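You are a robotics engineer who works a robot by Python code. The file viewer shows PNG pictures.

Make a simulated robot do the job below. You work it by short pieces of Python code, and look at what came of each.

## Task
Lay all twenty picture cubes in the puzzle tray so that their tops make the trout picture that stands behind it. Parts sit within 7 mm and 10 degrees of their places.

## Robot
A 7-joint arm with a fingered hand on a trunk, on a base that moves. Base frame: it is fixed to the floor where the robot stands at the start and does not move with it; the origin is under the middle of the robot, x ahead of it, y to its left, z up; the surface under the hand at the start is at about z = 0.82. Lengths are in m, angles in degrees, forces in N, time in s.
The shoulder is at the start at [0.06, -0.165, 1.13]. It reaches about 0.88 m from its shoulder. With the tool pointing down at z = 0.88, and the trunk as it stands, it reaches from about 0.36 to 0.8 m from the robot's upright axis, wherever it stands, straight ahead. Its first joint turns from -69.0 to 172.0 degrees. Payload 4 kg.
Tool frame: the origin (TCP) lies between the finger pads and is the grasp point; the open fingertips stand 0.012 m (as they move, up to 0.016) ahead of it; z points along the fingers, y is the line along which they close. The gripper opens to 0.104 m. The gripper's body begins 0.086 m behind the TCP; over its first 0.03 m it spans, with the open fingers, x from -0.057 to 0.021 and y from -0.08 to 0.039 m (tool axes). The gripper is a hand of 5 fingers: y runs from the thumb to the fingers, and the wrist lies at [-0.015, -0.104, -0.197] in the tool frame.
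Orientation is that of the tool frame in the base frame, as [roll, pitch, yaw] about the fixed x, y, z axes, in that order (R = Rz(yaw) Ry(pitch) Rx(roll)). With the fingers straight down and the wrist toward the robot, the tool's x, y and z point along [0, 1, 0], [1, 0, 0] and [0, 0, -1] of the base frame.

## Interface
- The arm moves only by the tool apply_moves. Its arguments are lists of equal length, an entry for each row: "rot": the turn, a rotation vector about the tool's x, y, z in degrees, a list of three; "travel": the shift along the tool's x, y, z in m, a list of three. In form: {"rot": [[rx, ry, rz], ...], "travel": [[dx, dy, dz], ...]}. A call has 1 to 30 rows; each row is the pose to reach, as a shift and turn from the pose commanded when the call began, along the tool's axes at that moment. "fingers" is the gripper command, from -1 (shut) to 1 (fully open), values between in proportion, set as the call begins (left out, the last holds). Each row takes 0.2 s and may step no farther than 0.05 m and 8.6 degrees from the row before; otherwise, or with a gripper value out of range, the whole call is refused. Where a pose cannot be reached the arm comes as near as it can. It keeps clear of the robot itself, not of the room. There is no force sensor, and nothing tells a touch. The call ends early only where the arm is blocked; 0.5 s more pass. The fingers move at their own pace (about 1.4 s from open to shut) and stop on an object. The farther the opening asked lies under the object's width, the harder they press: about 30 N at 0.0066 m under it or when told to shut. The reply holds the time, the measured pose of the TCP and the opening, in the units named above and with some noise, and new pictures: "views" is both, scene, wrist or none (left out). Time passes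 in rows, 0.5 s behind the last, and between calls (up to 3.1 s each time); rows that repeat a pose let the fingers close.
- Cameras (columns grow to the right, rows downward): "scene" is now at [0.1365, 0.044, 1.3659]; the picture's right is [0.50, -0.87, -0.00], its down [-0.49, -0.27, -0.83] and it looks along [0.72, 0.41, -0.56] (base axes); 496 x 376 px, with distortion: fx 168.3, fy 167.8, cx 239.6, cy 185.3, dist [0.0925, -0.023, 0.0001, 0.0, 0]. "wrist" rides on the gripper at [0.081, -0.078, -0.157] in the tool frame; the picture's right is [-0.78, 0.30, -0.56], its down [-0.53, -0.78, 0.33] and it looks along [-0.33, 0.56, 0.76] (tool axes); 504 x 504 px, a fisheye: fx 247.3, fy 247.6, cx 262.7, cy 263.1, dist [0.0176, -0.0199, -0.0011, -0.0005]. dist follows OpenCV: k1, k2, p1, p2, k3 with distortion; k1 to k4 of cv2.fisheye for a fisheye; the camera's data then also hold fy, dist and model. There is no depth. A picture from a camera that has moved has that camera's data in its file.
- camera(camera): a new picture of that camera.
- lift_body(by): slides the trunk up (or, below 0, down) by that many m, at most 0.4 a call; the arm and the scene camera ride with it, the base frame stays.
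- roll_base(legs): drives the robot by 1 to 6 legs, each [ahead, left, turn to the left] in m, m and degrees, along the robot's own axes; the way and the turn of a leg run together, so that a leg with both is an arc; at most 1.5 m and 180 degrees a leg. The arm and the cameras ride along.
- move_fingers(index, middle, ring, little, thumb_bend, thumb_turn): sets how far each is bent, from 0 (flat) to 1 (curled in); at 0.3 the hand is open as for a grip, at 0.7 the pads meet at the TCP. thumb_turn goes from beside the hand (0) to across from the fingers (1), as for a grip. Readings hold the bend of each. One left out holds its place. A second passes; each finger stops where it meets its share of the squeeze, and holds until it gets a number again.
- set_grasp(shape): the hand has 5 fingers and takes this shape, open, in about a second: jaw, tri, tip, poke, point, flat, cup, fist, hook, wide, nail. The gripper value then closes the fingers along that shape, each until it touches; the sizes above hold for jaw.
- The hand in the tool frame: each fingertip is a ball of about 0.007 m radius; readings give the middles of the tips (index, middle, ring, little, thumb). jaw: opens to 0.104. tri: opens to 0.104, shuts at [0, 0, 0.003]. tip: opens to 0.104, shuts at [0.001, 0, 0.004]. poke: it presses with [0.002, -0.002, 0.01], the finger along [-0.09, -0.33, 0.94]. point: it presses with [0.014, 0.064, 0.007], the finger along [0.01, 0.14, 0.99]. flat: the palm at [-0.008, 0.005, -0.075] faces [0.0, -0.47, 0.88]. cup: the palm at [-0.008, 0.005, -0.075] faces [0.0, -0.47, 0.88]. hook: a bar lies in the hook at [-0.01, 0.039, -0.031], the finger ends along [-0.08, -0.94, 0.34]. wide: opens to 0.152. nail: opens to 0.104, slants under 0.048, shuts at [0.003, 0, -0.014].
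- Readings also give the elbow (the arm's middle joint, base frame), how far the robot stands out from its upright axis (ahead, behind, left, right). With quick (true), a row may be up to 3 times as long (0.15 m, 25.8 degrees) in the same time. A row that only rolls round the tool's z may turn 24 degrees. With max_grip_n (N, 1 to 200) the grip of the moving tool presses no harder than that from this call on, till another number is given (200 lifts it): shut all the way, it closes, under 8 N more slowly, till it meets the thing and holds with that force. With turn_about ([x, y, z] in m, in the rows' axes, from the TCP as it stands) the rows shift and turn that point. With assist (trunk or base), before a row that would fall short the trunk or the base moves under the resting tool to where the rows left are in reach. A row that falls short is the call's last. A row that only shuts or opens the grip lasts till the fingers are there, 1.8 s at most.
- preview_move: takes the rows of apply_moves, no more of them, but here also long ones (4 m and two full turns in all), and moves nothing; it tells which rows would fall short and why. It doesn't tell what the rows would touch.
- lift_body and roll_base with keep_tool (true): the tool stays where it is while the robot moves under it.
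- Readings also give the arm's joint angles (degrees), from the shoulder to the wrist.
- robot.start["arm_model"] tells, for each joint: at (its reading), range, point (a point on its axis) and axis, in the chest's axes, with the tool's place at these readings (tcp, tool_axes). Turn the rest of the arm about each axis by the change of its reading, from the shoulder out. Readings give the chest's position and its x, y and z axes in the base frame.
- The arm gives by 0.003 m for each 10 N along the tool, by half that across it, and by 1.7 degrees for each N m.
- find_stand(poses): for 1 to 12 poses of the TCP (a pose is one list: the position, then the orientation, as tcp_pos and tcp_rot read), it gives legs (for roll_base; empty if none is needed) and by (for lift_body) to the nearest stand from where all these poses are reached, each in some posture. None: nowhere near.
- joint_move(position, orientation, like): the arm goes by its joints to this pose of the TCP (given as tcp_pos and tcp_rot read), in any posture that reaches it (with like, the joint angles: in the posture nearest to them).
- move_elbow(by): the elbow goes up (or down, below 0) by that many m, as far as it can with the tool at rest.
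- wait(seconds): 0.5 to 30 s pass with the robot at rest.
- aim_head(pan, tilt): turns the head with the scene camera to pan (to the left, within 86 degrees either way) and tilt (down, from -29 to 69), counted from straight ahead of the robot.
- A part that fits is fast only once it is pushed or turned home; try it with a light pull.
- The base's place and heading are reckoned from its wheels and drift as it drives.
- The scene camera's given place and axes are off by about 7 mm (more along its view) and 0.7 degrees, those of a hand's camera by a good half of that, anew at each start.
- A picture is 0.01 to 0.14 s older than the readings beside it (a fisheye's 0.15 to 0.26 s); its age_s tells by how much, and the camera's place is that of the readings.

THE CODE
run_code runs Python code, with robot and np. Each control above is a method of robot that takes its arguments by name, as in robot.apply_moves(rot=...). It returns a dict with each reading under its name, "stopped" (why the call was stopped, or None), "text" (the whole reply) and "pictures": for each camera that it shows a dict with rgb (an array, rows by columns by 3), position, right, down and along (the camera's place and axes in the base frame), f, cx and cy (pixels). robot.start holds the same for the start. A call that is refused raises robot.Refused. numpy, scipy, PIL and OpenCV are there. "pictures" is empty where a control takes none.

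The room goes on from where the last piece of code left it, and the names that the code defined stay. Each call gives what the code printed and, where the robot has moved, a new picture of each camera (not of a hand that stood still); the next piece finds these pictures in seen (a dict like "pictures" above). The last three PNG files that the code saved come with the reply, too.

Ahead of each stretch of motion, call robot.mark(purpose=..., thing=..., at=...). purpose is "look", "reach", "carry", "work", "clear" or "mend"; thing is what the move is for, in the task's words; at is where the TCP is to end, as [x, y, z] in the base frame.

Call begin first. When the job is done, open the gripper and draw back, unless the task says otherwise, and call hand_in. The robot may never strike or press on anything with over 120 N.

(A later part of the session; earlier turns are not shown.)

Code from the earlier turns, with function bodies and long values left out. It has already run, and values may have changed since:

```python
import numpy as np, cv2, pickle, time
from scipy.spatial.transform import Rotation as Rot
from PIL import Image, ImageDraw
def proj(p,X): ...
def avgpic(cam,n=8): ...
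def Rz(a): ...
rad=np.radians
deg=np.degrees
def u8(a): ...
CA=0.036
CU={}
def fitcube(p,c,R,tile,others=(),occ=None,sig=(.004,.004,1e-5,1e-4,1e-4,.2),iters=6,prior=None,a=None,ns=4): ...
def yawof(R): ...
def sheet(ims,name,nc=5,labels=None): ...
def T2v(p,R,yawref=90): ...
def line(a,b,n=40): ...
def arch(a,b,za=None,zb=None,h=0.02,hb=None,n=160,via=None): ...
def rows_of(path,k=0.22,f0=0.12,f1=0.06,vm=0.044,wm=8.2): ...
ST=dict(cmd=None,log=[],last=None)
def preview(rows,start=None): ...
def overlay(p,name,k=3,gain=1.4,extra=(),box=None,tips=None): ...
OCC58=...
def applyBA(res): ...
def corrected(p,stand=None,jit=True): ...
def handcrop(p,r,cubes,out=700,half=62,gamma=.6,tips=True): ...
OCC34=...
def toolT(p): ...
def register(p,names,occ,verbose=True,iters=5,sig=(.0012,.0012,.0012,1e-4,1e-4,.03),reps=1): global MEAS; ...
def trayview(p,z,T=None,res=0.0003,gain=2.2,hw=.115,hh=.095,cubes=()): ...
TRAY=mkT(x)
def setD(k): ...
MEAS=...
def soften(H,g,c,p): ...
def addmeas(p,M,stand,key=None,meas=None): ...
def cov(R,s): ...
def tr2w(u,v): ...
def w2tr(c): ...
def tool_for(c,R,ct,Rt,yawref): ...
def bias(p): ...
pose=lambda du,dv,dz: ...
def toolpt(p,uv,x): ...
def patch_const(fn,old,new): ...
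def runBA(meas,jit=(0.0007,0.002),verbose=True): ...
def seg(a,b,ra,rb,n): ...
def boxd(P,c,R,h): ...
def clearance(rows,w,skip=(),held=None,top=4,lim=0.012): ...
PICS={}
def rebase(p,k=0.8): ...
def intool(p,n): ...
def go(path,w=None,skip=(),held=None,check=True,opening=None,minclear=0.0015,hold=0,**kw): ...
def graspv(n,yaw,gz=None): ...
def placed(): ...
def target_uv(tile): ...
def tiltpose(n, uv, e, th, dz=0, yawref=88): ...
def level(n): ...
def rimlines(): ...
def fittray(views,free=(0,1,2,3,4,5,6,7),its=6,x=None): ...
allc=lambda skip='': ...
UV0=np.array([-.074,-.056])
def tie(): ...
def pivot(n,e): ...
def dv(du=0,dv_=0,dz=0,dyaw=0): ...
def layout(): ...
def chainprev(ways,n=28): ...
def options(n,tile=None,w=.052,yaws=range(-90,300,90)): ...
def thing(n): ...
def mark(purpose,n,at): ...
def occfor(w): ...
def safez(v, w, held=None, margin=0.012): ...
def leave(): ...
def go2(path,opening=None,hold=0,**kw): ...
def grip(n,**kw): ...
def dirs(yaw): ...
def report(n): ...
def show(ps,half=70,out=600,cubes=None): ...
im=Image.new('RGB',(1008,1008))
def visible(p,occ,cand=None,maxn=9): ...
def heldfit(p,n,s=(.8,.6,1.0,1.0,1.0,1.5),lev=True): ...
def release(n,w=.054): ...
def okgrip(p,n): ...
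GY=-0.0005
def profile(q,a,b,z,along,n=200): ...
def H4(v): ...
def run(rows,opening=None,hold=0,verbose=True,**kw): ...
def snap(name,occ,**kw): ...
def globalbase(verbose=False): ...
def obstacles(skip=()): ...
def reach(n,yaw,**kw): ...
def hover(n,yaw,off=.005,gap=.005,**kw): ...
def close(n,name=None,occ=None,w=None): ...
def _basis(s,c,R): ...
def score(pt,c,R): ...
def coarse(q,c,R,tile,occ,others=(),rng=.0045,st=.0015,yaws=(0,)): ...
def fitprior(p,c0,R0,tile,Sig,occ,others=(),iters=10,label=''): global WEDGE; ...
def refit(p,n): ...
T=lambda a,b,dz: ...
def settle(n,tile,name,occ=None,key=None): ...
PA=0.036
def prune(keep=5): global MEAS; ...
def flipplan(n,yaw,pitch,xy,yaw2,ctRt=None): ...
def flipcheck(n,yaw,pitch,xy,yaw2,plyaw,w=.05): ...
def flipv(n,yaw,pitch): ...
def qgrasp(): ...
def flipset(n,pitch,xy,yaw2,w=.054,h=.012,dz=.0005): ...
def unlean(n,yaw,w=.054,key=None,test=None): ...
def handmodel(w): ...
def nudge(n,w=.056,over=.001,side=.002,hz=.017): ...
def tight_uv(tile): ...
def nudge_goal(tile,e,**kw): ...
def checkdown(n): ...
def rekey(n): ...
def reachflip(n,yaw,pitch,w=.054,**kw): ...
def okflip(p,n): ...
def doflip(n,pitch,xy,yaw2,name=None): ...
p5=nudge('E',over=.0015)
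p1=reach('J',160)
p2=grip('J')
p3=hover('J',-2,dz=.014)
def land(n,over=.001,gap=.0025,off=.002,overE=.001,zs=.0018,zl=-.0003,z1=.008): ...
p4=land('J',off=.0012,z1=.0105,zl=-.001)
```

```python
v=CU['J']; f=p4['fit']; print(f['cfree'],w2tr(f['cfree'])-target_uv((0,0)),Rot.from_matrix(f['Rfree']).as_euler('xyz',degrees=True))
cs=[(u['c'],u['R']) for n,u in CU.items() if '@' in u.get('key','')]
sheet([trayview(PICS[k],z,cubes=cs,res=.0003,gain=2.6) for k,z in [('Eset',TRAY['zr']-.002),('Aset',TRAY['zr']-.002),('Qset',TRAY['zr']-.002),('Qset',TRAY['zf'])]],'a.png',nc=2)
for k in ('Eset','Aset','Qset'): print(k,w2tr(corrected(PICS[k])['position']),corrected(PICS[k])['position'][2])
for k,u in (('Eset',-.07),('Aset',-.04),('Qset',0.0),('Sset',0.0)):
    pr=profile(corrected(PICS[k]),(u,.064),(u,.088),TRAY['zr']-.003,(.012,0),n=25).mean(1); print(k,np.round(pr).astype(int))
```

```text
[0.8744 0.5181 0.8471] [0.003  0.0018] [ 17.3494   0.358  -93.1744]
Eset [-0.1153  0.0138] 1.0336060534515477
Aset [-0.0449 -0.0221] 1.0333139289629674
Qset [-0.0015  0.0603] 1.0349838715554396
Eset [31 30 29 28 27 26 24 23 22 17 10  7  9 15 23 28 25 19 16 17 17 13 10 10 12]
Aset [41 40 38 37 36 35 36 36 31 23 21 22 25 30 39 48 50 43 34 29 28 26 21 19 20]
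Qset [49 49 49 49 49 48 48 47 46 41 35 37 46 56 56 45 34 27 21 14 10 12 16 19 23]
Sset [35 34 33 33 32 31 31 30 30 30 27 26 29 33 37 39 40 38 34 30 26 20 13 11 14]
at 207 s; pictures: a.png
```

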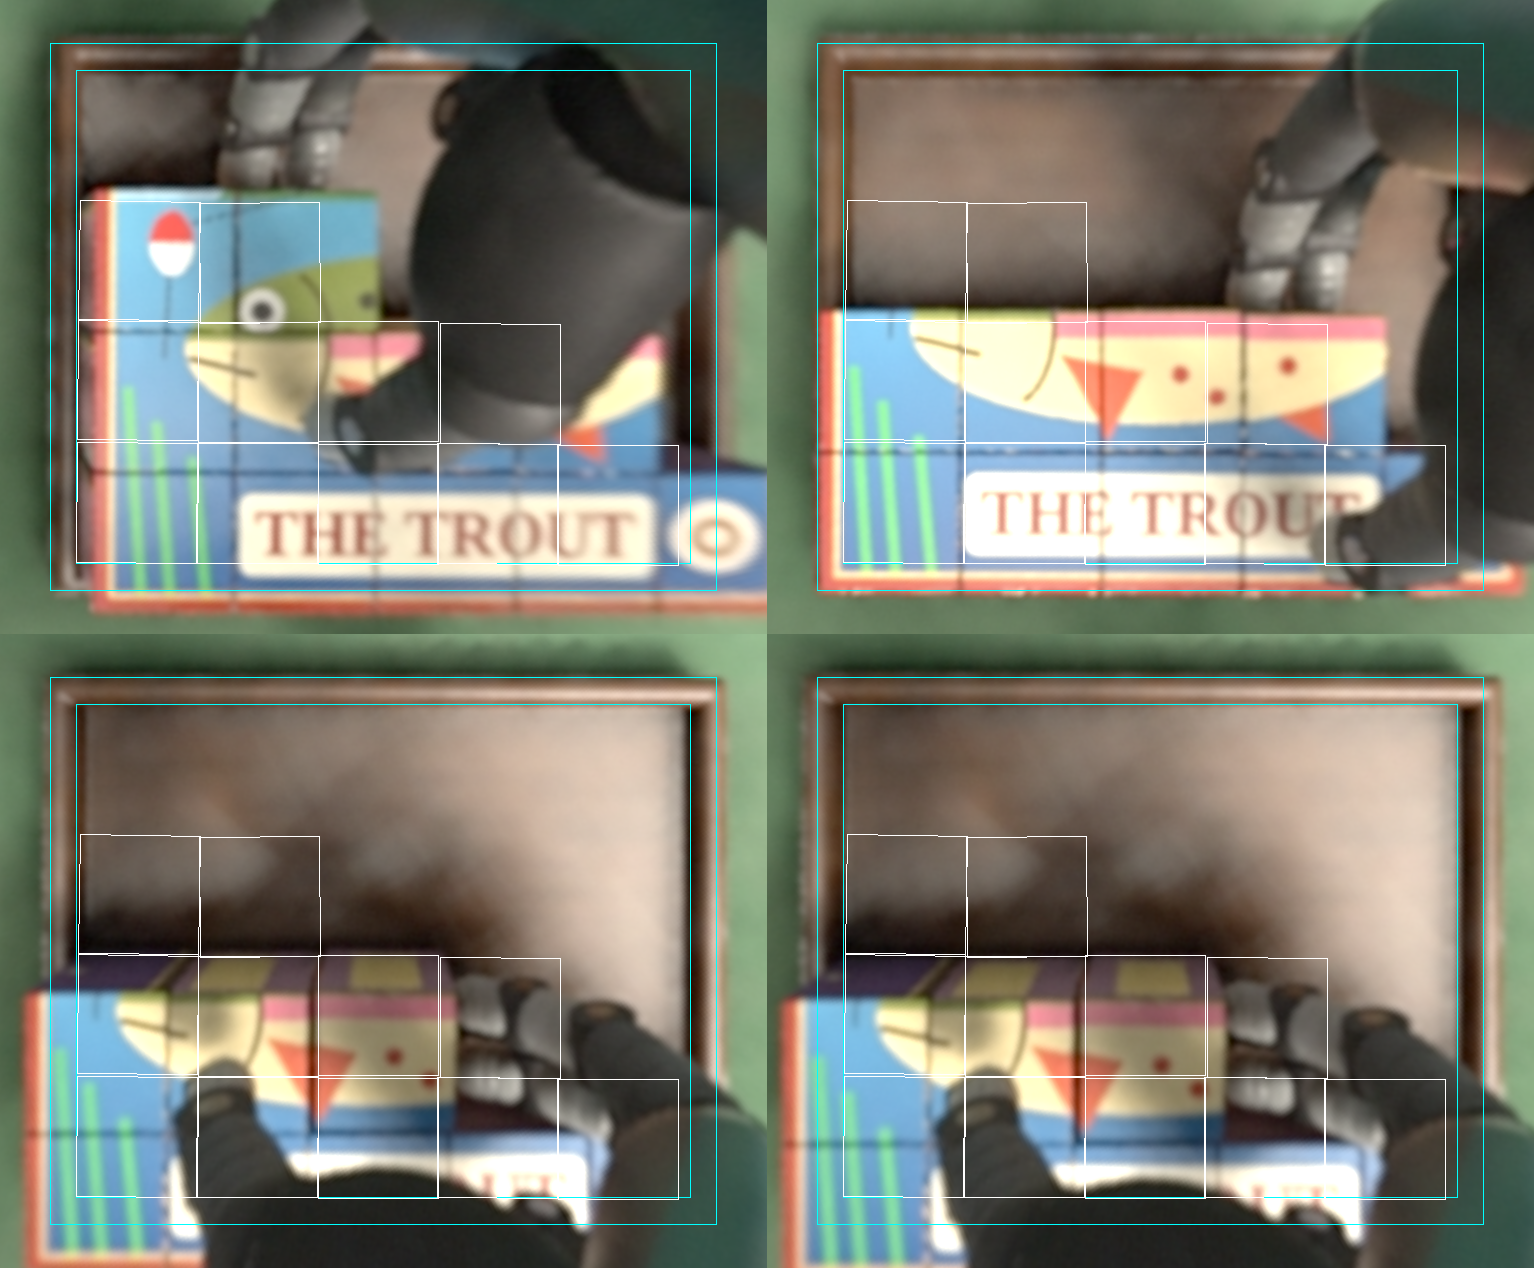

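```python
v=CU['J']; P_,R_=toolT(p4); cJ=f['cfree']+ (f['c']-f['cfree'])*0.5; RJ=f['Rfree']; v.update(c=cJ,R=RJ,ct=R_.T@(cJ-P_),Rt=R_.T@RJ)
edge=cJ+RJ@[0,-CA/2,-CA/2]; print(w2tr(edge),edge[2]-TRAY['zf'],v['ct'])
c0=ST['cmd'].copy(); tgt=np.r_[tr2w(UV0[0]+2.7*PA,.030),TRAY['zf']]; s1=c0.copy(); s1[:3]+=tgt-edge
Rl=Rz(rad(TRAY['yaw'])); pin=cJ-RJ@[0,0,-.006]; rel=RJ.T@(pin-edge); s2=s1.copy(); s2[:3]+=Rl@rel-RJ@rel+[0,0,-.001]
path=np.r_[arch(c0,s1,za=c0[2]+.012,zb=s1[2]+.010,h=.008)]; print(clearance(path[30::4],.034,held=(v['ct'],v['Rt'])),(s2-s1)*1e3)
mark('mend','J',s2); rows=np.r_[rows_of(path,k=.15),[s1+(s2-s1)*[.55,.55,.35,0,0,0],s2]]; print(preview(rows)[:100]); r=run(rows)
p=snap('Jlevel',OCC34,verbose=False); tie(); v['Rt']=PICS['Jhov']['fit']['Rt']; v['ct']=np.array([0,.001,.0095]); f=heldfit(p,'J',s=(2,1.5,2,1,1,1.5)); rebase(p,.8); show([p],out=800)
```

```text
[-0.0712  0.0421] -0.00118149172629467 [0.0014 0.0028 0.0092]
[('cube-E', -3.3, 28, ''), ('cube-B', -1.6, 18, ''), ('E', 2.0, 18, (-9, 24, 4)), ('cube-rim', 2.5, 0, '')] [ 7.9844 -0.0379 -5.2751  0.      0.      0.    ]
every row is in reach
fingertips at the last pose, as now bent (base frame): [[0.87, 0.402, 0.847], 
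t210.0 n11 err [-1.9 -0.9  2.1] [ 0.1 -0.  -0.1] w 0.031 q [  42   13    0   49  -25 -106  110] el [0.55 0.42 1.06]
   bias [-3.5 -0.4  1.2 -0.  -0.  -0.1]
J [0.8646 0.4249 0.8437] tool mm [3.7 2.  9. ] free turn [ 0.6 21.3  2.7] rms 4.2 depth -2.8
at 210 s; pictures: scene, wrist, a.png
```

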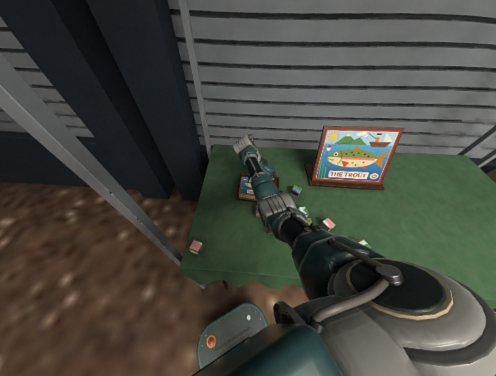

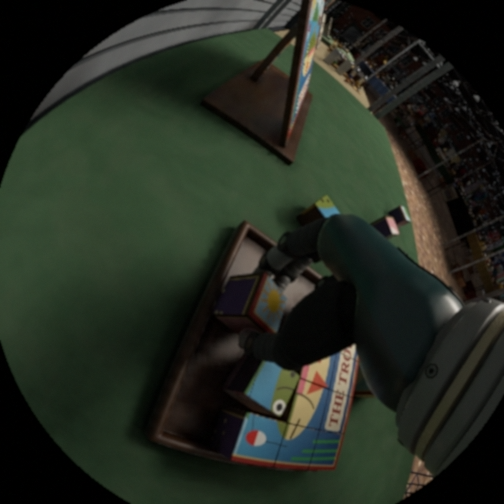

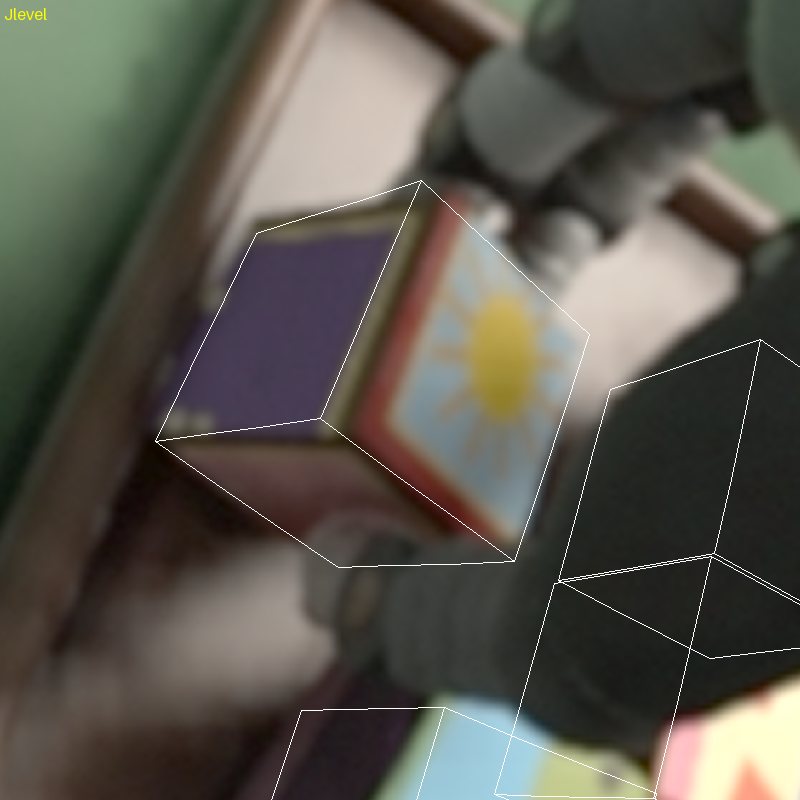

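```python
p=PICS['Jlevel']; print(p.keys()); print(p['fit'].keys())
layout()
for n in CU: print(n,CU[n]['key'],np.round(CU[n]['c'],4),CU[n]['tile'],CU[n].get('held'))
im=handcrop(p,p['r'],[(p['fit']['cfree'],p['fit']['Rfree'])]+[(CU[n]['c'],CU[n]['R']) for n in 'BEMCQA'],out=1000,half=110,tips=True); im.save('a.png')
im=handcrop(p,p['r'],[],out=1000,half=110,tips=False); im.save('b.png')
```

```text
dict_keys(['position', 'right', 'down', 'along', 'f', 'cx', 'cy', 'fy', 'dist', 'model', 'age_s', 'rgb', 'name', 'stand', 'r', 'cmd', 'occ', 'M', 'acc', 'fit'])
dict_keys(['c', 'R', 'lin', 'rms', 'cost', 'vis', 'pt', 'sd', 'cfree', 'Rfree', 'ct', 'Rt', 'dev'])
   B  0.8  0.8 -0.7 | E  1.3  0.1  0.6 |                  |                  |                 
   M  0.4  1.0 -0.4 | C  0.6  0.4  0.1 | Q  0.6  0.5  0.0 | A  1.2 -0.2 -0.3 |                 
   D -0.0 -0.0 -0.3 | I  0.4 -0.0 -0.1 | F  0.5 -0.2 -0.0 | S  0.3 -0.2 -0.1 | R  0.5 -0.6  0.0
A A@1 [0.7954 0.4152 0.8434] (2, 3) False
B B@1 [0.837  0.5219 0.8435] (1, 0) False
C C@1 [0.7991 0.4877 0.8435] (2, 1) False
D D@1 [0.7643 0.5258 0.8435] (3, 0) False
E E@1 [0.8348 0.4855 0.8435] (1, 1) False
F F@1 [0.761  0.4535 0.8435] (3, 2) False
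Traceback (most recent call last):
  File "code90", line 4, in <module>
    for n in CU: print(n,CU[n]['key'],np.round(CU[n]['c'],4),CU[n]['tile'],CU[n].get('held'))
                         ~~~~~^^^^^^^
KeyError: 'key'
at 210 s; pictures: none, as the robot has not moved
```

```python
p=PICS['Jlevel']
for n in CU: print(n,CU[n].get('key'),np.round(CU[n]['c'],4),CU[n]['tile'],CU[n].get('held'))
im=handcrop(p,p['r'],[(p['fit']['cfree'],p['fit']['Rfree'])]+[(CU[n]['c'],CU[n]['R']) for n in 'BEMCQA'],out=1000,half=110,tips=True); im.save('a.png')
im=handcrop(p,p['r'],[],out=1000,half=110,tips=False); im.save('b.png')
```

```text
A A@1 [0.7954 0.4152 0.8434] (2, 3) False
B B@1 [0.837  0.5219 0.8435] (1, 0) False
C C@1 [0.7991 0.4877 0.8435] (2, 1) False
D D@1 [0.7643 0.5258 0.8435] (3, 0) False
E E@1 [0.8348 0.4855 0.8435] (1, 1) False
F F@1 [0.761  0.4535 0.8435] (3, 2) False
G None [0.6799 0.4437 0.8371] (0, 4) None
H None [0.6072 0.3944 0.8371] (1, 4) None
I I@1 [0.7628 0.4895 0.8435] (3, 1) False
J None [0.8646 0.4249 0.8437] (0, 0) True
K None [0.5044 0.6791 0.8372] (2, 4) None
L None [0.8075 0.273  0.837 ] (1, 3) None
M M@1 [0.8013 0.5238 0.8435] (2, 0) False
N None [0.6925 0.2608 0.837 ] (0, 2) None
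O O2 [0.6408 0.2522 0.837 ] (1, 2) False
P None [0.6458 0.1682 0.837 ] (0, 3) None
Q Q@2 [0.7977 0.4517 0.8435] (2, 2) False
R R@1 [0.7576 0.3815 0.8434] (3, 4) False
S S@1 [0.7595 0.4176 0.8435] (3, 3) False
T None [0.5692 0.0679 0.837 ] (0, 1) None
at 210 s; pictures: a.png, b.png
```

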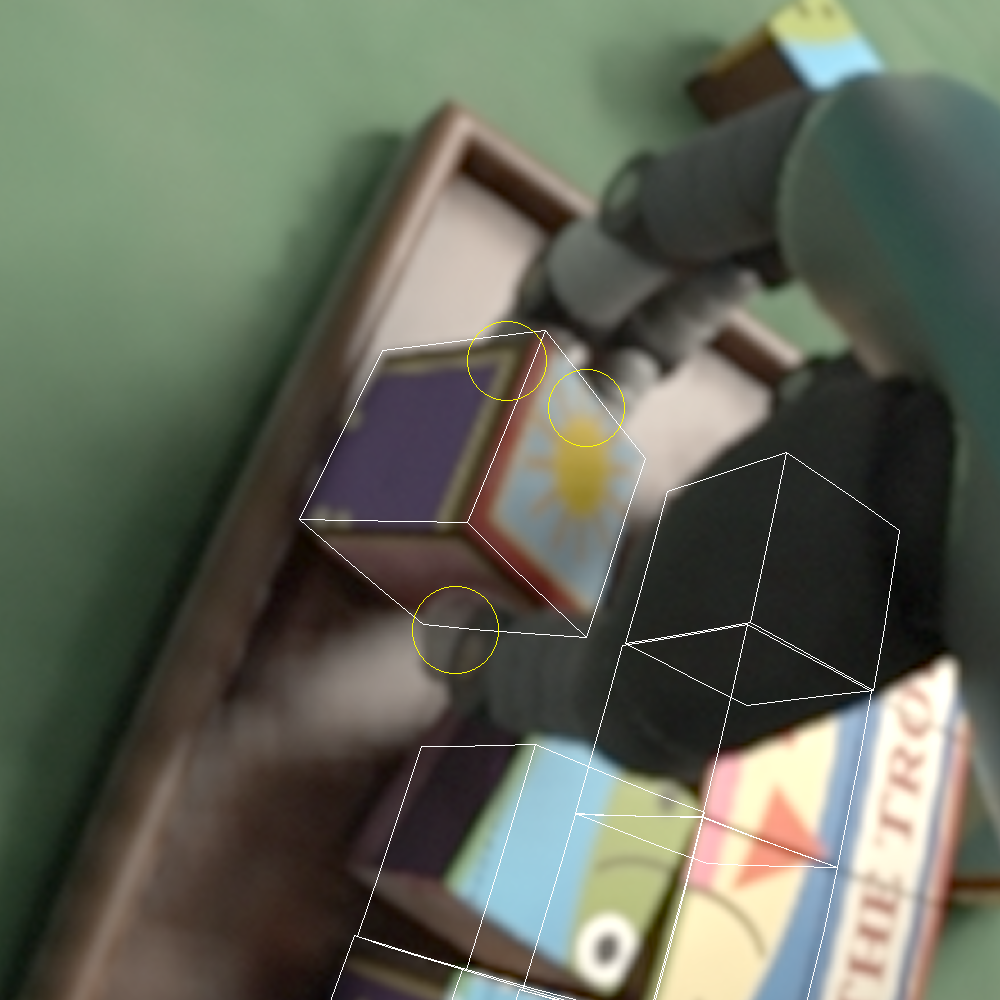

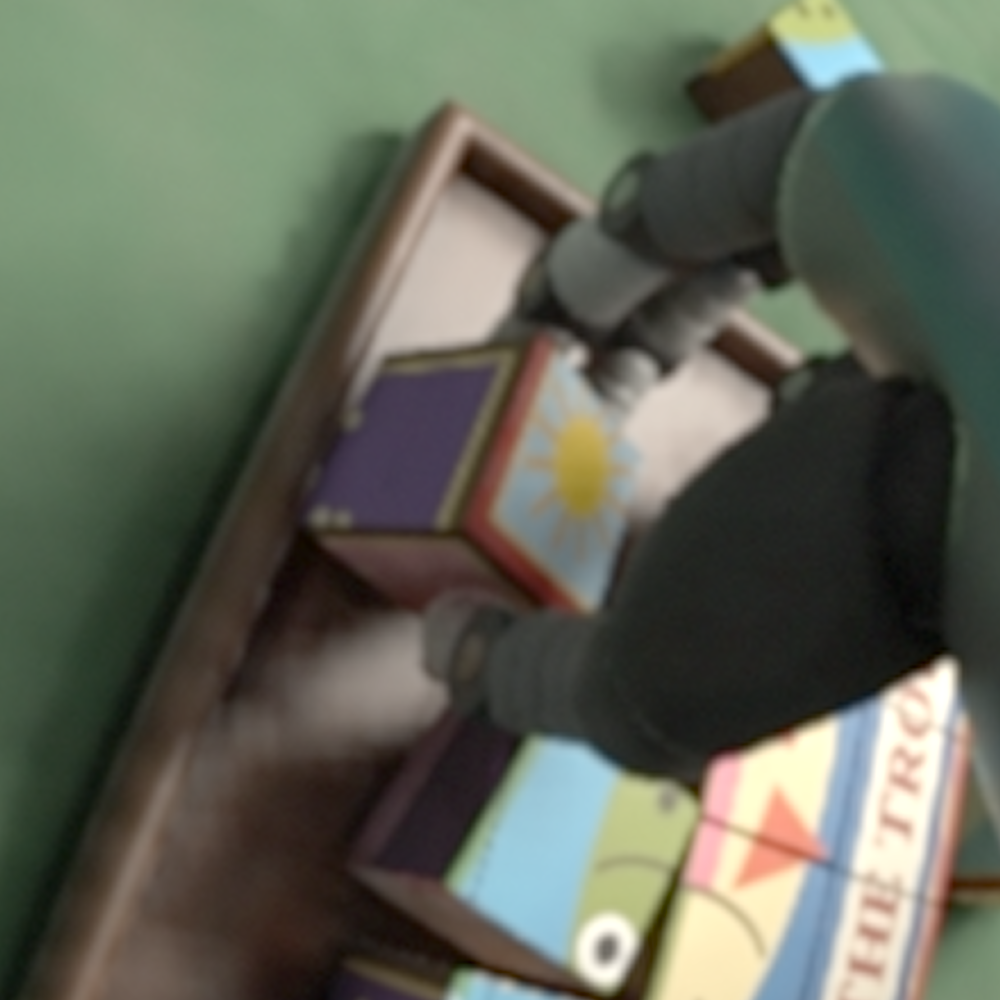

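```python
p=PICS['Jlevel']; q=corrected(p)
overlay(q,'a.png',k=4,gain=1.6,box=(130,230,400,504))
ps=avgpic('scene',8); print({k:ps[k] for k in ps if k!='rgb'})
uv=proj(ps,np.array([.82,.45,.85])); print(uv)
a=u8(ps['rgb'][int(uv[1])-50:int(uv[1])+50,int(uv[0])-60:int(uv[0])+60]*1.4); Image.fromarray(a).resize((1200,1000),Image.BICUBIC).save('b.png')
trayview(p,TRAY['zf']+CA,cubes=[(CU[n]['c'],CU[n]['R']) for n in 'BEMCQADIFS'],gain=1.8).save('c.png')
```

```text
{'position': array([0.2995, 0.5083, 1.4997]), 'right': array([ 0.0854, -0.9963, -0.001 ]), 'down': array([-0.7874, -0.0669, -0.6128]), 'along': array([ 0.6105,  0.0531, -0.7902]), 'f': 168.3, 'cx': 239.6, 'cy': 185.3, 'fy': 167.8, 'dist': array([ 0.0925, -0.023 ,  0.0001,  0.    ,  0.    ]), 'model': 'radial', 'age_s': 0.017}
[260.6004 183.7183]
at 210 s; pictures: a.png, b.png, c.png
```

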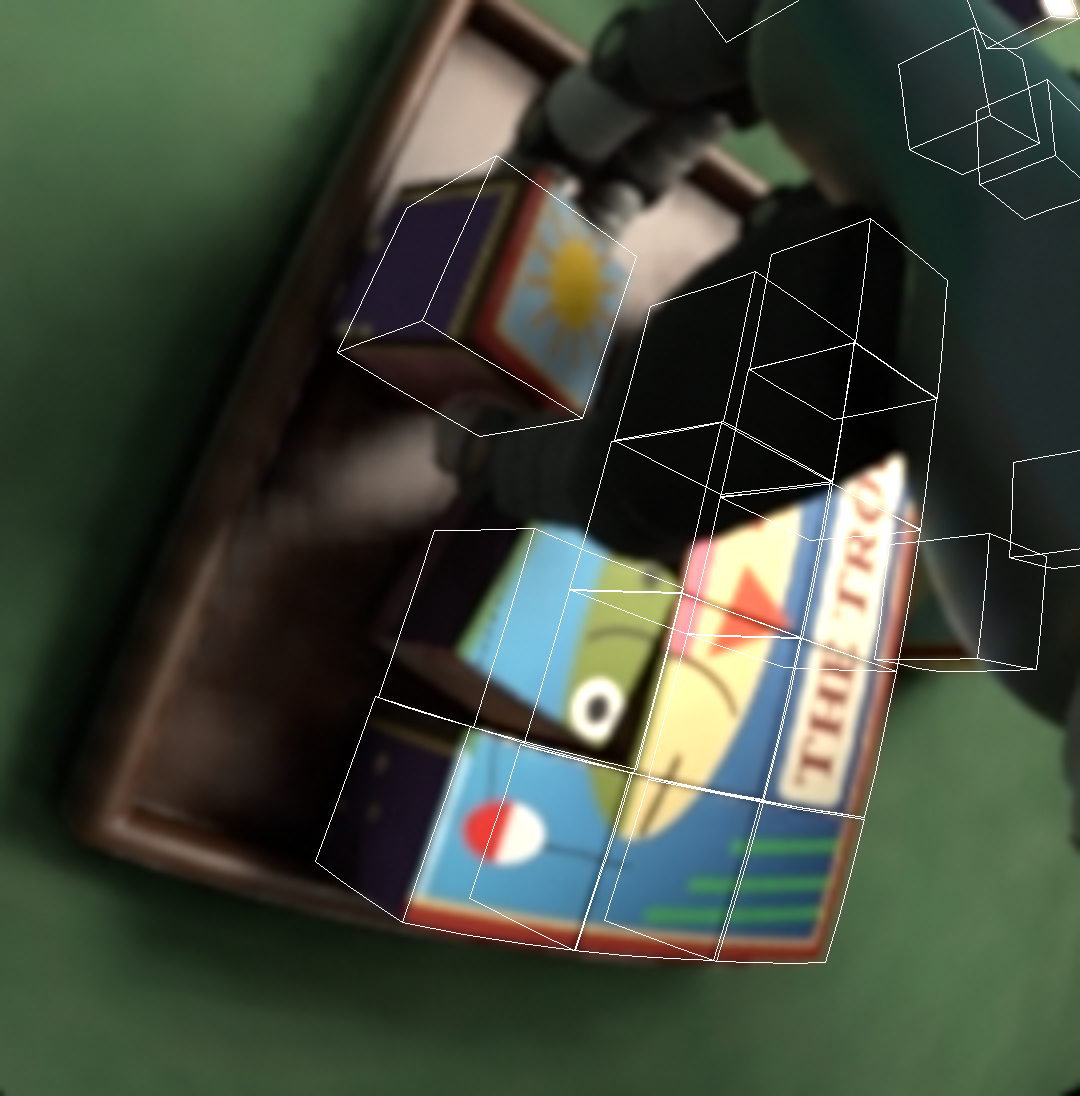

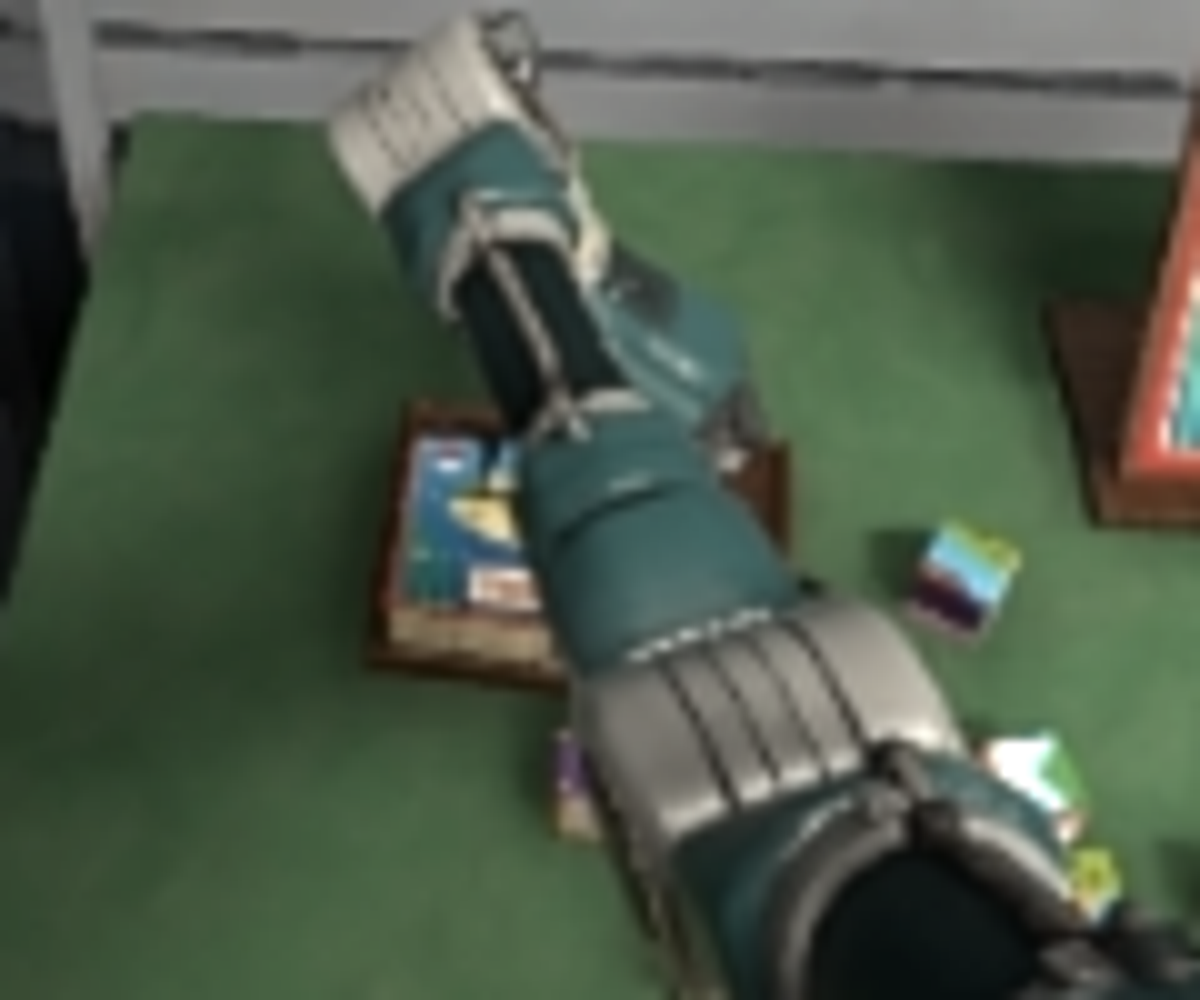

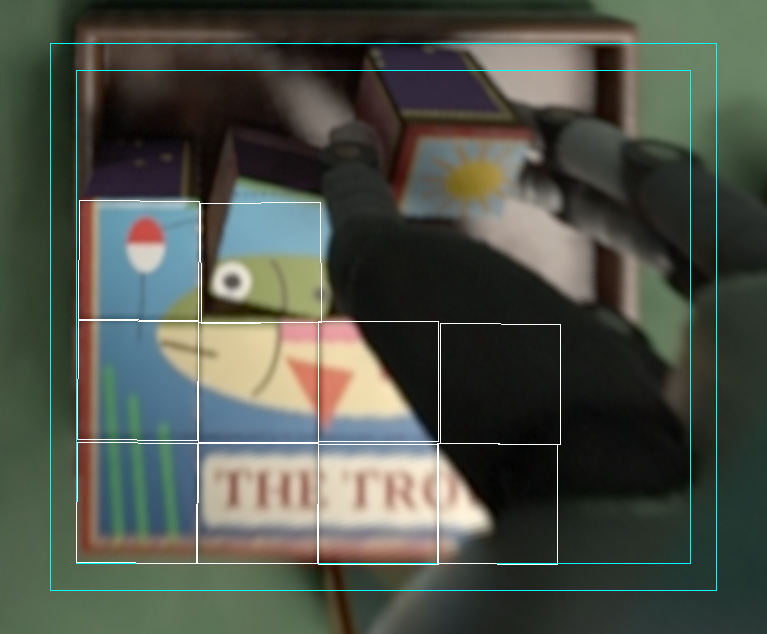

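```python
p=snap('Jlevel2',OCC34,verbose=False,skip='E'); q=corrected(p); print(p['M'].keys())
v=CU['E']; c0=v['c']+dv(.005,.004)[:3]; R0=Rz(rad(-13))@v['R']
c1,R1=coarse(q,c0,R0,v['tile'],OCC34,[],rng=.005,st=.001,yaws=(-6,-3,0,3,6))
f=fitcube(q,c1,R1,v['tile'],[(u['c'],u['R']) for m,u in CU.items() if m not in 'EJ'],occ=OCC34,sig=(.004,.004,.0001,.001,.001,.1),iters=10)
print((w2tr(f['c'])-UV0-[PA,2*PA])*1e3,yawof(f['R'])-TRAY['yaw'],f['rms'],f['vis'])
fE=f
fj=PICS['Jlevel']['fit']; 
fJ=fitprior(p,fj['cfree'],fj['Rfree'],CU['J']['tile'],cov(np.eye(3),(2,2,2,5,5,5)),OCC34,label='J')
Q=Rz(rad(TRAY['yaw'])); print('J rot in tray axes',deg(Rot.from_matrix(Q.T@fJ['R']).as_rotvec()))
cor=np.array([[a,b,c] for a in(-1,1) for b in(-1,1) for c in(-1,1)])*CA/2
for x in fJ['c']+cor@fJ['R'].T: print(np.round(np.r_[w2tr(x),x[2]-TRAY['zf']]*1e3,1))
print('E corners'); 
for x in fE['c']+cor[1::2]@fE['R'].T: print(np.round(np.r_[w2tr(x),x[2]-TRAY['zf']]*1e3,1))
P_,R_=toolT(p); print('tool',T2v(P_,R_),ST['cmd'],w2tr(P_))
for t in np.array(p['r']['fingertips']): x=P_+R_@t; print('tip',np.round(np.r_[w2tr(x),x[2]-TRAY['zf']]*1e3,1))
handcrop(p,p['r'],[(fJ['c'],fJ['R']),(fE['c'],fE['R'])],out=1000,half=120,tips=True).save('a.png')
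```

```text
bias [-0.5 -0.2  0.  -0.  -0.  -0. ]
dict_keys(['B', 'D', 'L'])
[6.8178 4.4974] -13.613332359704742 3.247804251452094 0.8831315122500704
J [0.8662 0.4258 0.8459] tool mm [5.1 1.  6.6] free turn [ 0.1 -0.2  0.2] rms 4.2 depth 0.1
J rot in tray axes [21.2967  0.2926 -3.4874]
[ 2.7 40.9 -2.5]
[ 2.4 27.9 31. ]
[ 4.8 74.4 10.5]
[ 4.6 61.3 44.1]
[38.6 38.8 -3.1]
[38.4 25.7 30.4]
[40.8 72.3 10. ]
[40.5 59.2 43.5]
E corners
[-52.9   7.2  36.1]
[-44.4  42.2  36.1]
[-17.9  -1.2  36.1]
[-9.4 33.8 36.1]
tool [  0.8612   0.4271   0.8525 179.8319  -0.2369  -3.302 ] [  0.8617   0.4272   0.8525 179.8676  -0.2018  -3.2582] [0.0205 0.045 ]
tip [44.2 53.1 22.3]
tip [44.2 35.5 23.5]
tip [14.3 20.4 83.4]
tip [11.4  8.5 90.1]
tip [-4.6 46.3 23.5]
at 210 s; pictures: a.png
```

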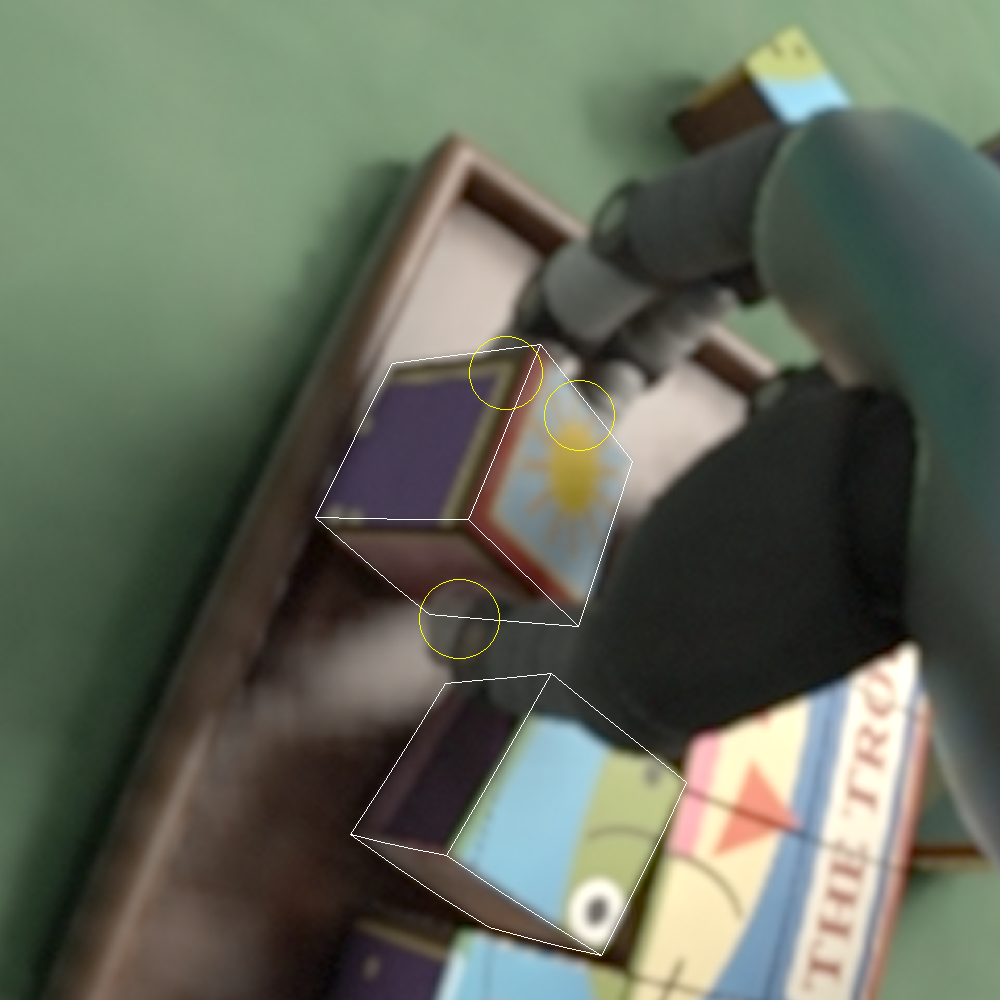

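```python
rekey('E'); CU['E'].update(c=np.r_[fE['c'][:2],CU['E']['c'][2]],R=Rz(rad(yawof(fE['R']))))
p['M']=register(p,['B','D','L','E'],OCC34,iters=4,verbose=False); tie(); layout()
CU['J'].update(ct=fJ['ct'],Rt=fJ['Rt'])
c0=ST['cmd'].copy(); g=c0+dv(.021,-.010,0.0); m1=c0+dv(.004,-.001,.002); m2=c0+dv(.018,-.009,.002)
path=np.r_[line(c0,m1),line(m1,m2),line(m2,g)]
print(clearance(path[::6],.034,held=(fJ['ct'],fJ['Rt'])), clearance([g],.054,skip='J'))
```

```text
B  0.8  0.9 -0.6 | E  6.7  4.5 -14.6 |                  |                  |                 
   M  0.4  1.1 -0.4 | C  0.6  0.4  0.1 | Q  0.6  0.6  0.0 | A  1.2 -0.2 -0.3 |                 
   D -0.0 -0.0 -0.3 | I  0.4  0.0 -0.1 | F  0.5 -0.2 -0.0 | S  0.4 -0.2 -0.1 | R  0.5 -0.6  0.0
[('cube-rim', 2.5, 0, ''), ('E', 3.1, 0, (0, -33, -13)), ('cube-E', 11.8, 0, '')] [('E', 3.5, 0, (0, -39, -13))]
at 210 s; pictures: none, as the robot has not moved
```

```python
mark('mend','J',g); r=run(rows_of(path,k=.1)); r=run([g],opening=.052); ST['w']=.052
v=CU['J']
p=snap('Jflat',OCC58,verbose=False); q=corrected(p); print(list(p['M']))
c0=np.r_[tr2w(.021+.020,.031+.018),TRAY['zf']+CA/2]; R0=Rz(rad(TRAY['yaw']-3.5))
c1,R1=coarse(q,c0,R0,v['tile'],OCC58,[],rng=.008,st=.002,yaws=(-6,0,6))
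f=fitcube(q,c1,R1,v['tile'],[],occ=OCC58,sig=(.004,.004,.0002,.002,.002,.1),iters=10)
print(w2tr(f['c'])*1e3,yawof(f['R'])-TRAY['yaw'],f['rms'],f['vis'])
handcrop(p,p['r'],[(f['c'],f['R']),(CU['E']['c'],CU['E']['R'])],out=1000,half=120,tips=True).save('a.png')
```

```text
t211.2 n4 err [ 2.4 -0.2  0.2] [ 0.1 -0.1  0.1] w 0.031 q [  38   15    0   55  -24 -108  108] el [0.54 0.4  1.04]
t212.7 n1 err [ 1.9 -0.7  0.2] [ 0.1  0.  -0. ] w 0.0523 q [  38   15    0   55  -24 -108  108] el [0.54 0.4  1.04]
   bias [ 3.1 -0.5 -1.3 -0.  -0.1  0. ]
['E', 'B', 'C', 'Q', 'M', 'I']
[42.5983 45.9447] -1.2119066611359273 4.131659889546046 0.9262202043132803
at 213 s; pictures: scene, wrist, a.png
```

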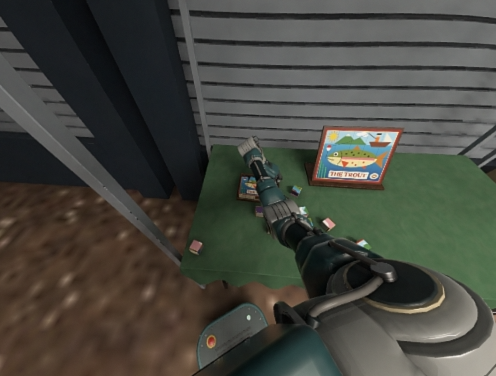

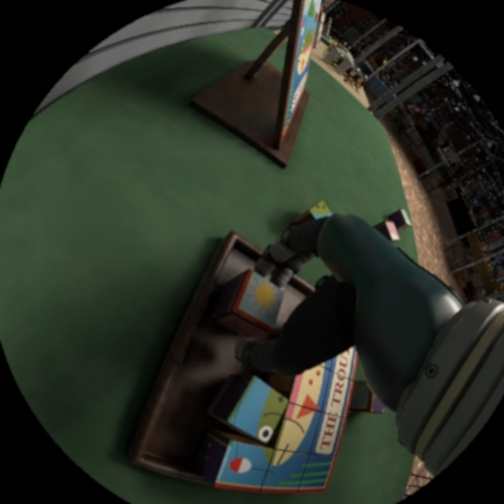

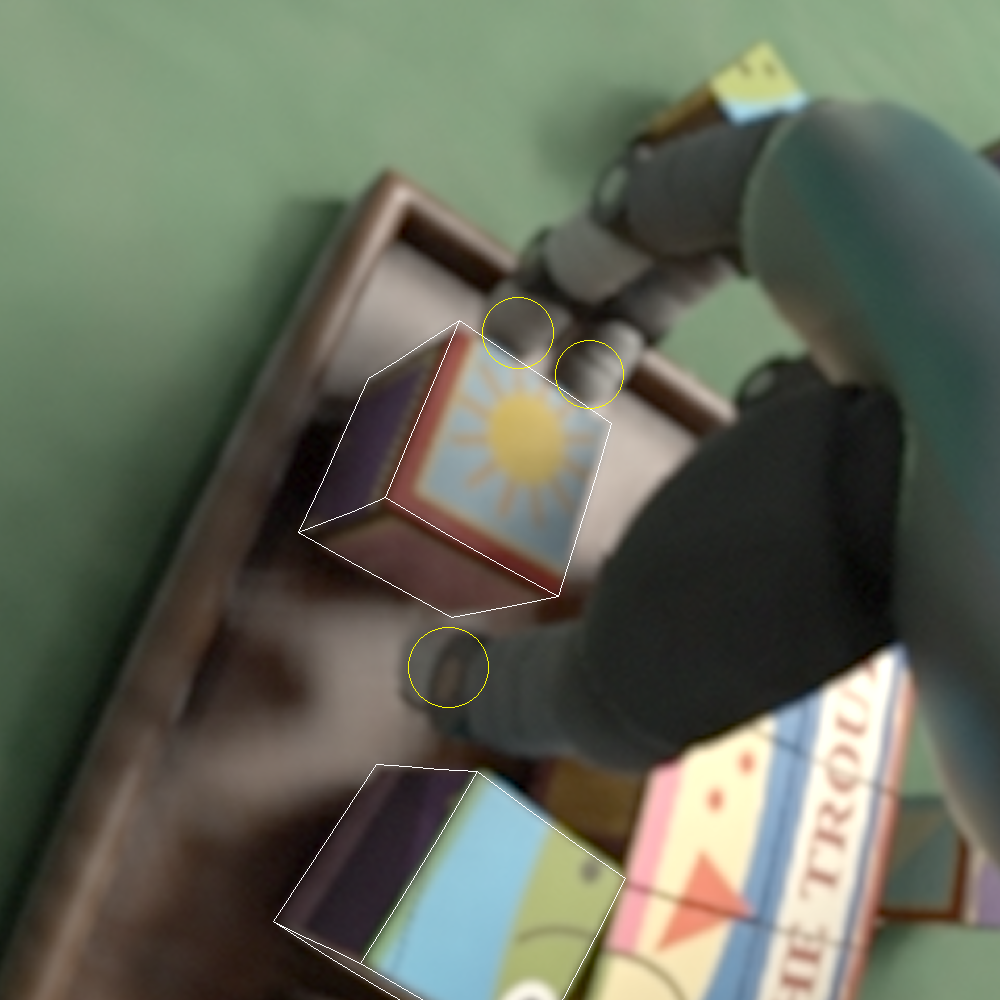

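```python
v=CU['J']; v.update(c=np.r_[f['c'][:2],TRAY['zf']+CA/2],R=Rz(rad(yawof(f['R']))),Rb=np.eye(3),held=False,key='J2')
p['M']=register(p,list(p['M'])+['J'],OCC58,iters=4,verbose=False); tie(); print(intool(p,'J')[0]*1e3); rebase(p,.6)
g=graspv('J',-3)+dv(0,.0015); print(g,ST['cmd'],clearance([g],.052))
mark('mend','J',g); r=run(rows_of(line(ST['cmd'],g),k=.1))
p=snap('Jopen2',OCC58,verbose=False); ct,Rt=intool(p,'J'); print(np.round(ct*1e3,1),(yawof(Rt)+45)%90-45); rebase(p); tie()
```

```text
[ 4.8838  3.5949 14.0346]
[  0.8602   0.4018   0.8476 180.       0.      -3.5647] [  0.8527   0.4064   0.8516 179.8595  -0.2508  -3.2508] [('J', 8.2, 0, (0, -33, 3)), ('rim', 9.1, 0, (8, 33, 4)), ('E', 10.5, 0, (0, -40, -19)), ('floor', 11.1, 0, (8, 33, 4))]
t213.5 n2 err [-1.5  0.2 -0.6] [0.3 0.  0.4] w 0.0523 q [  40   15    1   52  -24 -106  108] el [0.54 0.4  1.05]
   bias [ 0.3  0.5 -1.   0.2  0.   0.3]
[-2.2  0.3  9.5] 0.6787221476321292
at 213 s; pictures: scene, wrist
```

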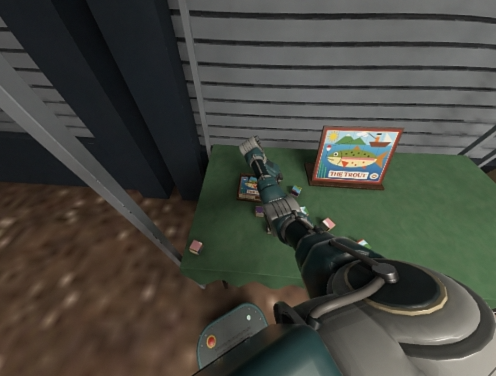

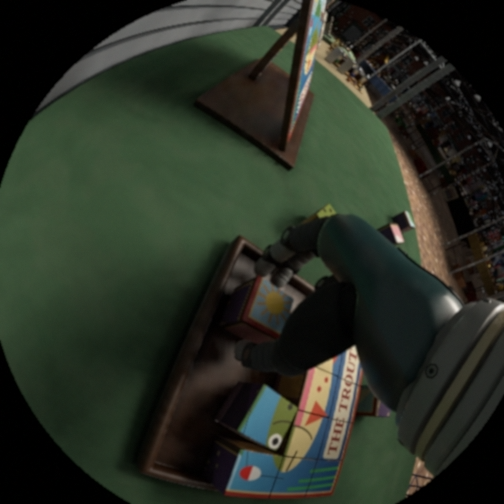

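```python
p2=grip('J'); n='J'; v=CU[n]; level(n); e,sl=dirs(-2); v.update(e=e,sl=sl,th=0,yaw=-2); print(e,sl,target_uv((0,0)))
held=(v['ct'],v['Rt'])
TJ=lambda U,V,dz: tiltpose('J',np.array([U,V]),e,0,dz=dz,yawref=-2)
c0=ST['cmd'].copy(); a1=c0+dv(-.002,.002,.0135); a2=TJ(.018,.063,.0135); g=TJ(-.057,.065,.0135)
path=np.r_[line(c0,a1),line(a1,a2),line(a2,g)]
print(clearance(path[::3],.034,held=held)); rows=rows_of(path); print(len(rows),preview(rows))
```

```text
t214.6 n1 err [-0.5 -1.   1.4] [ 0.  -0.   0.1] w 0.0335 q [  40   15    1   52  -24 -106  108] el [0.54 0.4  1.05]
   bias [ 0.6 -0.  -0.7 -0.  -0.   0.1]
J closed [0.8576 0.3987 0.8372] tool mm [-3.2  3.6  8.8] free turn [-0.2  0.8  0.5] rms 3.8 depth -3.3
   tips [[8.7, 23.0, 3.5], [-8.9, 24.6, 4.0], [-0.4, -25.6, 3.0]]
[-1  0] [ 0 -1] [-0.074   0.0528]
[('cube-rim', 3.6, 21, ''), ('cube-E', 4.7, 34, ''), ('floor', 10.2, 0, (8, 24, 4)), ('cube-B', 11.9, 36, '')]
8 every row is in reach
fingertips at the last pose, as now bent (base frame): [[0.895, 0.482, 0.863], [0.877, 0.483, 0.863], [0.862, 0.514, 0.923], [0.85, 0.515, 0.929], [0.887, 0.531, 0.864]]
at 215 s; pictures: scene, wrist
```

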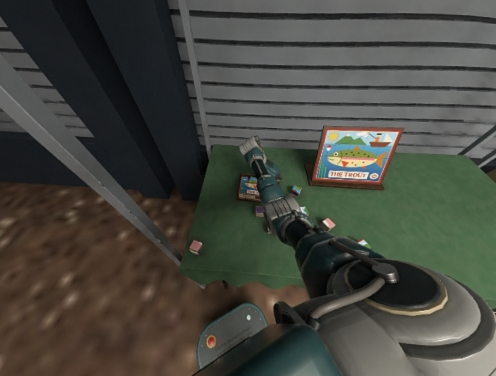

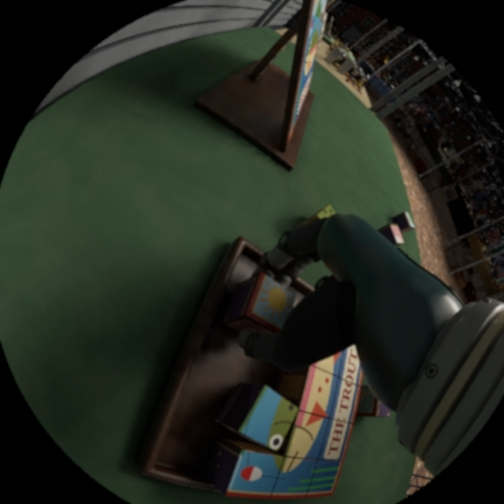

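```python
MEAS=[m for m in MEAS if m['n']!='J2']; CU['J']['key']='J'
applyBA(runBA(MEAS,jit=(.0007,.002),verbose=False)); tie(); layout()
p=PICS['Jclosed']; P_,R_=toolT(p); v=CU['J']
c0=np.r_[tr2w(.0426,.046),TRAY['zf']+CA/2]; ct=R_.T@(c0-P_); print(ct*1e3); ct[1]=GY; c0=P_+R_@ct; c0[2]=TRAY['zf']+CA/2
f=fitprior(p,c0,v['R'],v['tile'],cov(np.eye(3),(2,2,.3,1,1,4)),p['occ'],label='J closed'); v.update(c=f['c'],R=f['R'],ct=f['ct'],Rt=f['Rt']); p['fit']=f
show([p],out=900,half=80); print(bias(p)*1e3)
```

```text
   B  0.6  0.8 -0.6 | E  6.9  4.0 -13.9 |                  |                  |                 
   M  0.4  1.0 -0.4 | C  0.6  0.5 -0.1 | Q  0.9  0.5 -0.1 | A  1.3 -0.2 -0.3 |                 
   D -0.0 -0.0 -0.3 | I  0.4 -0.0 -0.1 | F  0.5 -0.2 -0.0 | S  0.4 -0.2 -0.1 | R  0.5 -0.6  0.0
[ 0.0913 -2.8343  2.6111]
J closed [0.8609 0.4016 0.8434] tool mm [-0.   0.6  2.6] free turn [0.2 0.5 0.1] rms 3.8 depth 3.1
[  0.617   -0.0173  -0.726   -4.1526 -12.0725  72.265 ]
at 215 s; pictures: a.png
```

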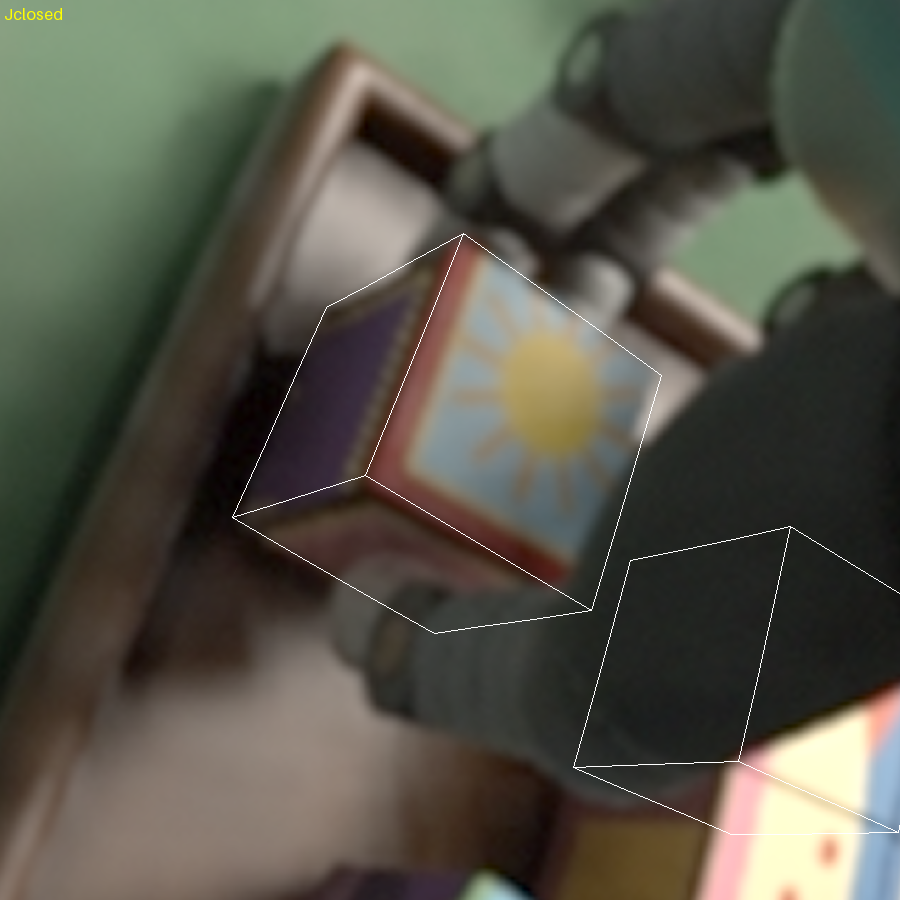

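```python
level('J'); held=(v['ct'],v['Rt']); 
c0=ST['cmd'].copy(); a1=c0+dv(-.002,.002,.0135); a2=TJ(.018,.063,.0135); g=TJ(-.057,.065,.0135)
path=np.r_[line(c0,a1),line(a1,a2),line(a2,g)]
print(clearance(path[::3],.034,held=held)); rows=rows_of(path); print(len(rows),preview(rows))
keep=dict(CU['E']); CU['E'].update(c=np.r_[tr2w(-.036,.0165),keep['c'][2]],R=Rz(rad(TRAY['yaw'])))
print('pushed',clearance([TJ(-.057,.0528,.0125)],.034)); print('final',clearance([TJ(-.074,.0535,0)],.034),clearance([TJ(-.074,.0535,0)],.052))
CU['E'].update(keep)
```

```text
[('cube-E', 4.7, 34, ''), ('cube-rim', 5.9, 27, ''), ('floor', 10.2, 0, (8, 24, 4)), ('E', 10.8, 39, (-9, 26, -1))]
8 every row is in reach
fingertips at the last pose, as now bent (base frame): [[0.892, 0.479, 0.856], [0.874, 0.48, 0.856], [0.859, 0.511, 0.916], [0.847, 0.512, 0.922], [0.884, 0.528, 0.857]]
pushed [('E', 2.3, 0, (-9, 26, -1)), ('B', 9.7, 0, (0, -27, -2))]
final [('E', 1.8, 0, (-9, 31, -12)), ('rim', 3.0, 0, (0, -25, 3)), ('B', 4.8, 0, (-9, 24, 4)), ('floor', 9.6, 0, (8, 24, 4))] [('E', 1.9, 0, (-9, 38, -13)), ('rim', 6.0, 0, (0, -33, 3)), ('B', 8.1, 0, (-27, -4, -32)), ('floor', 9.6, 0, (8, 33, 4))]
at 215 s; pictures: scene, wrist
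```

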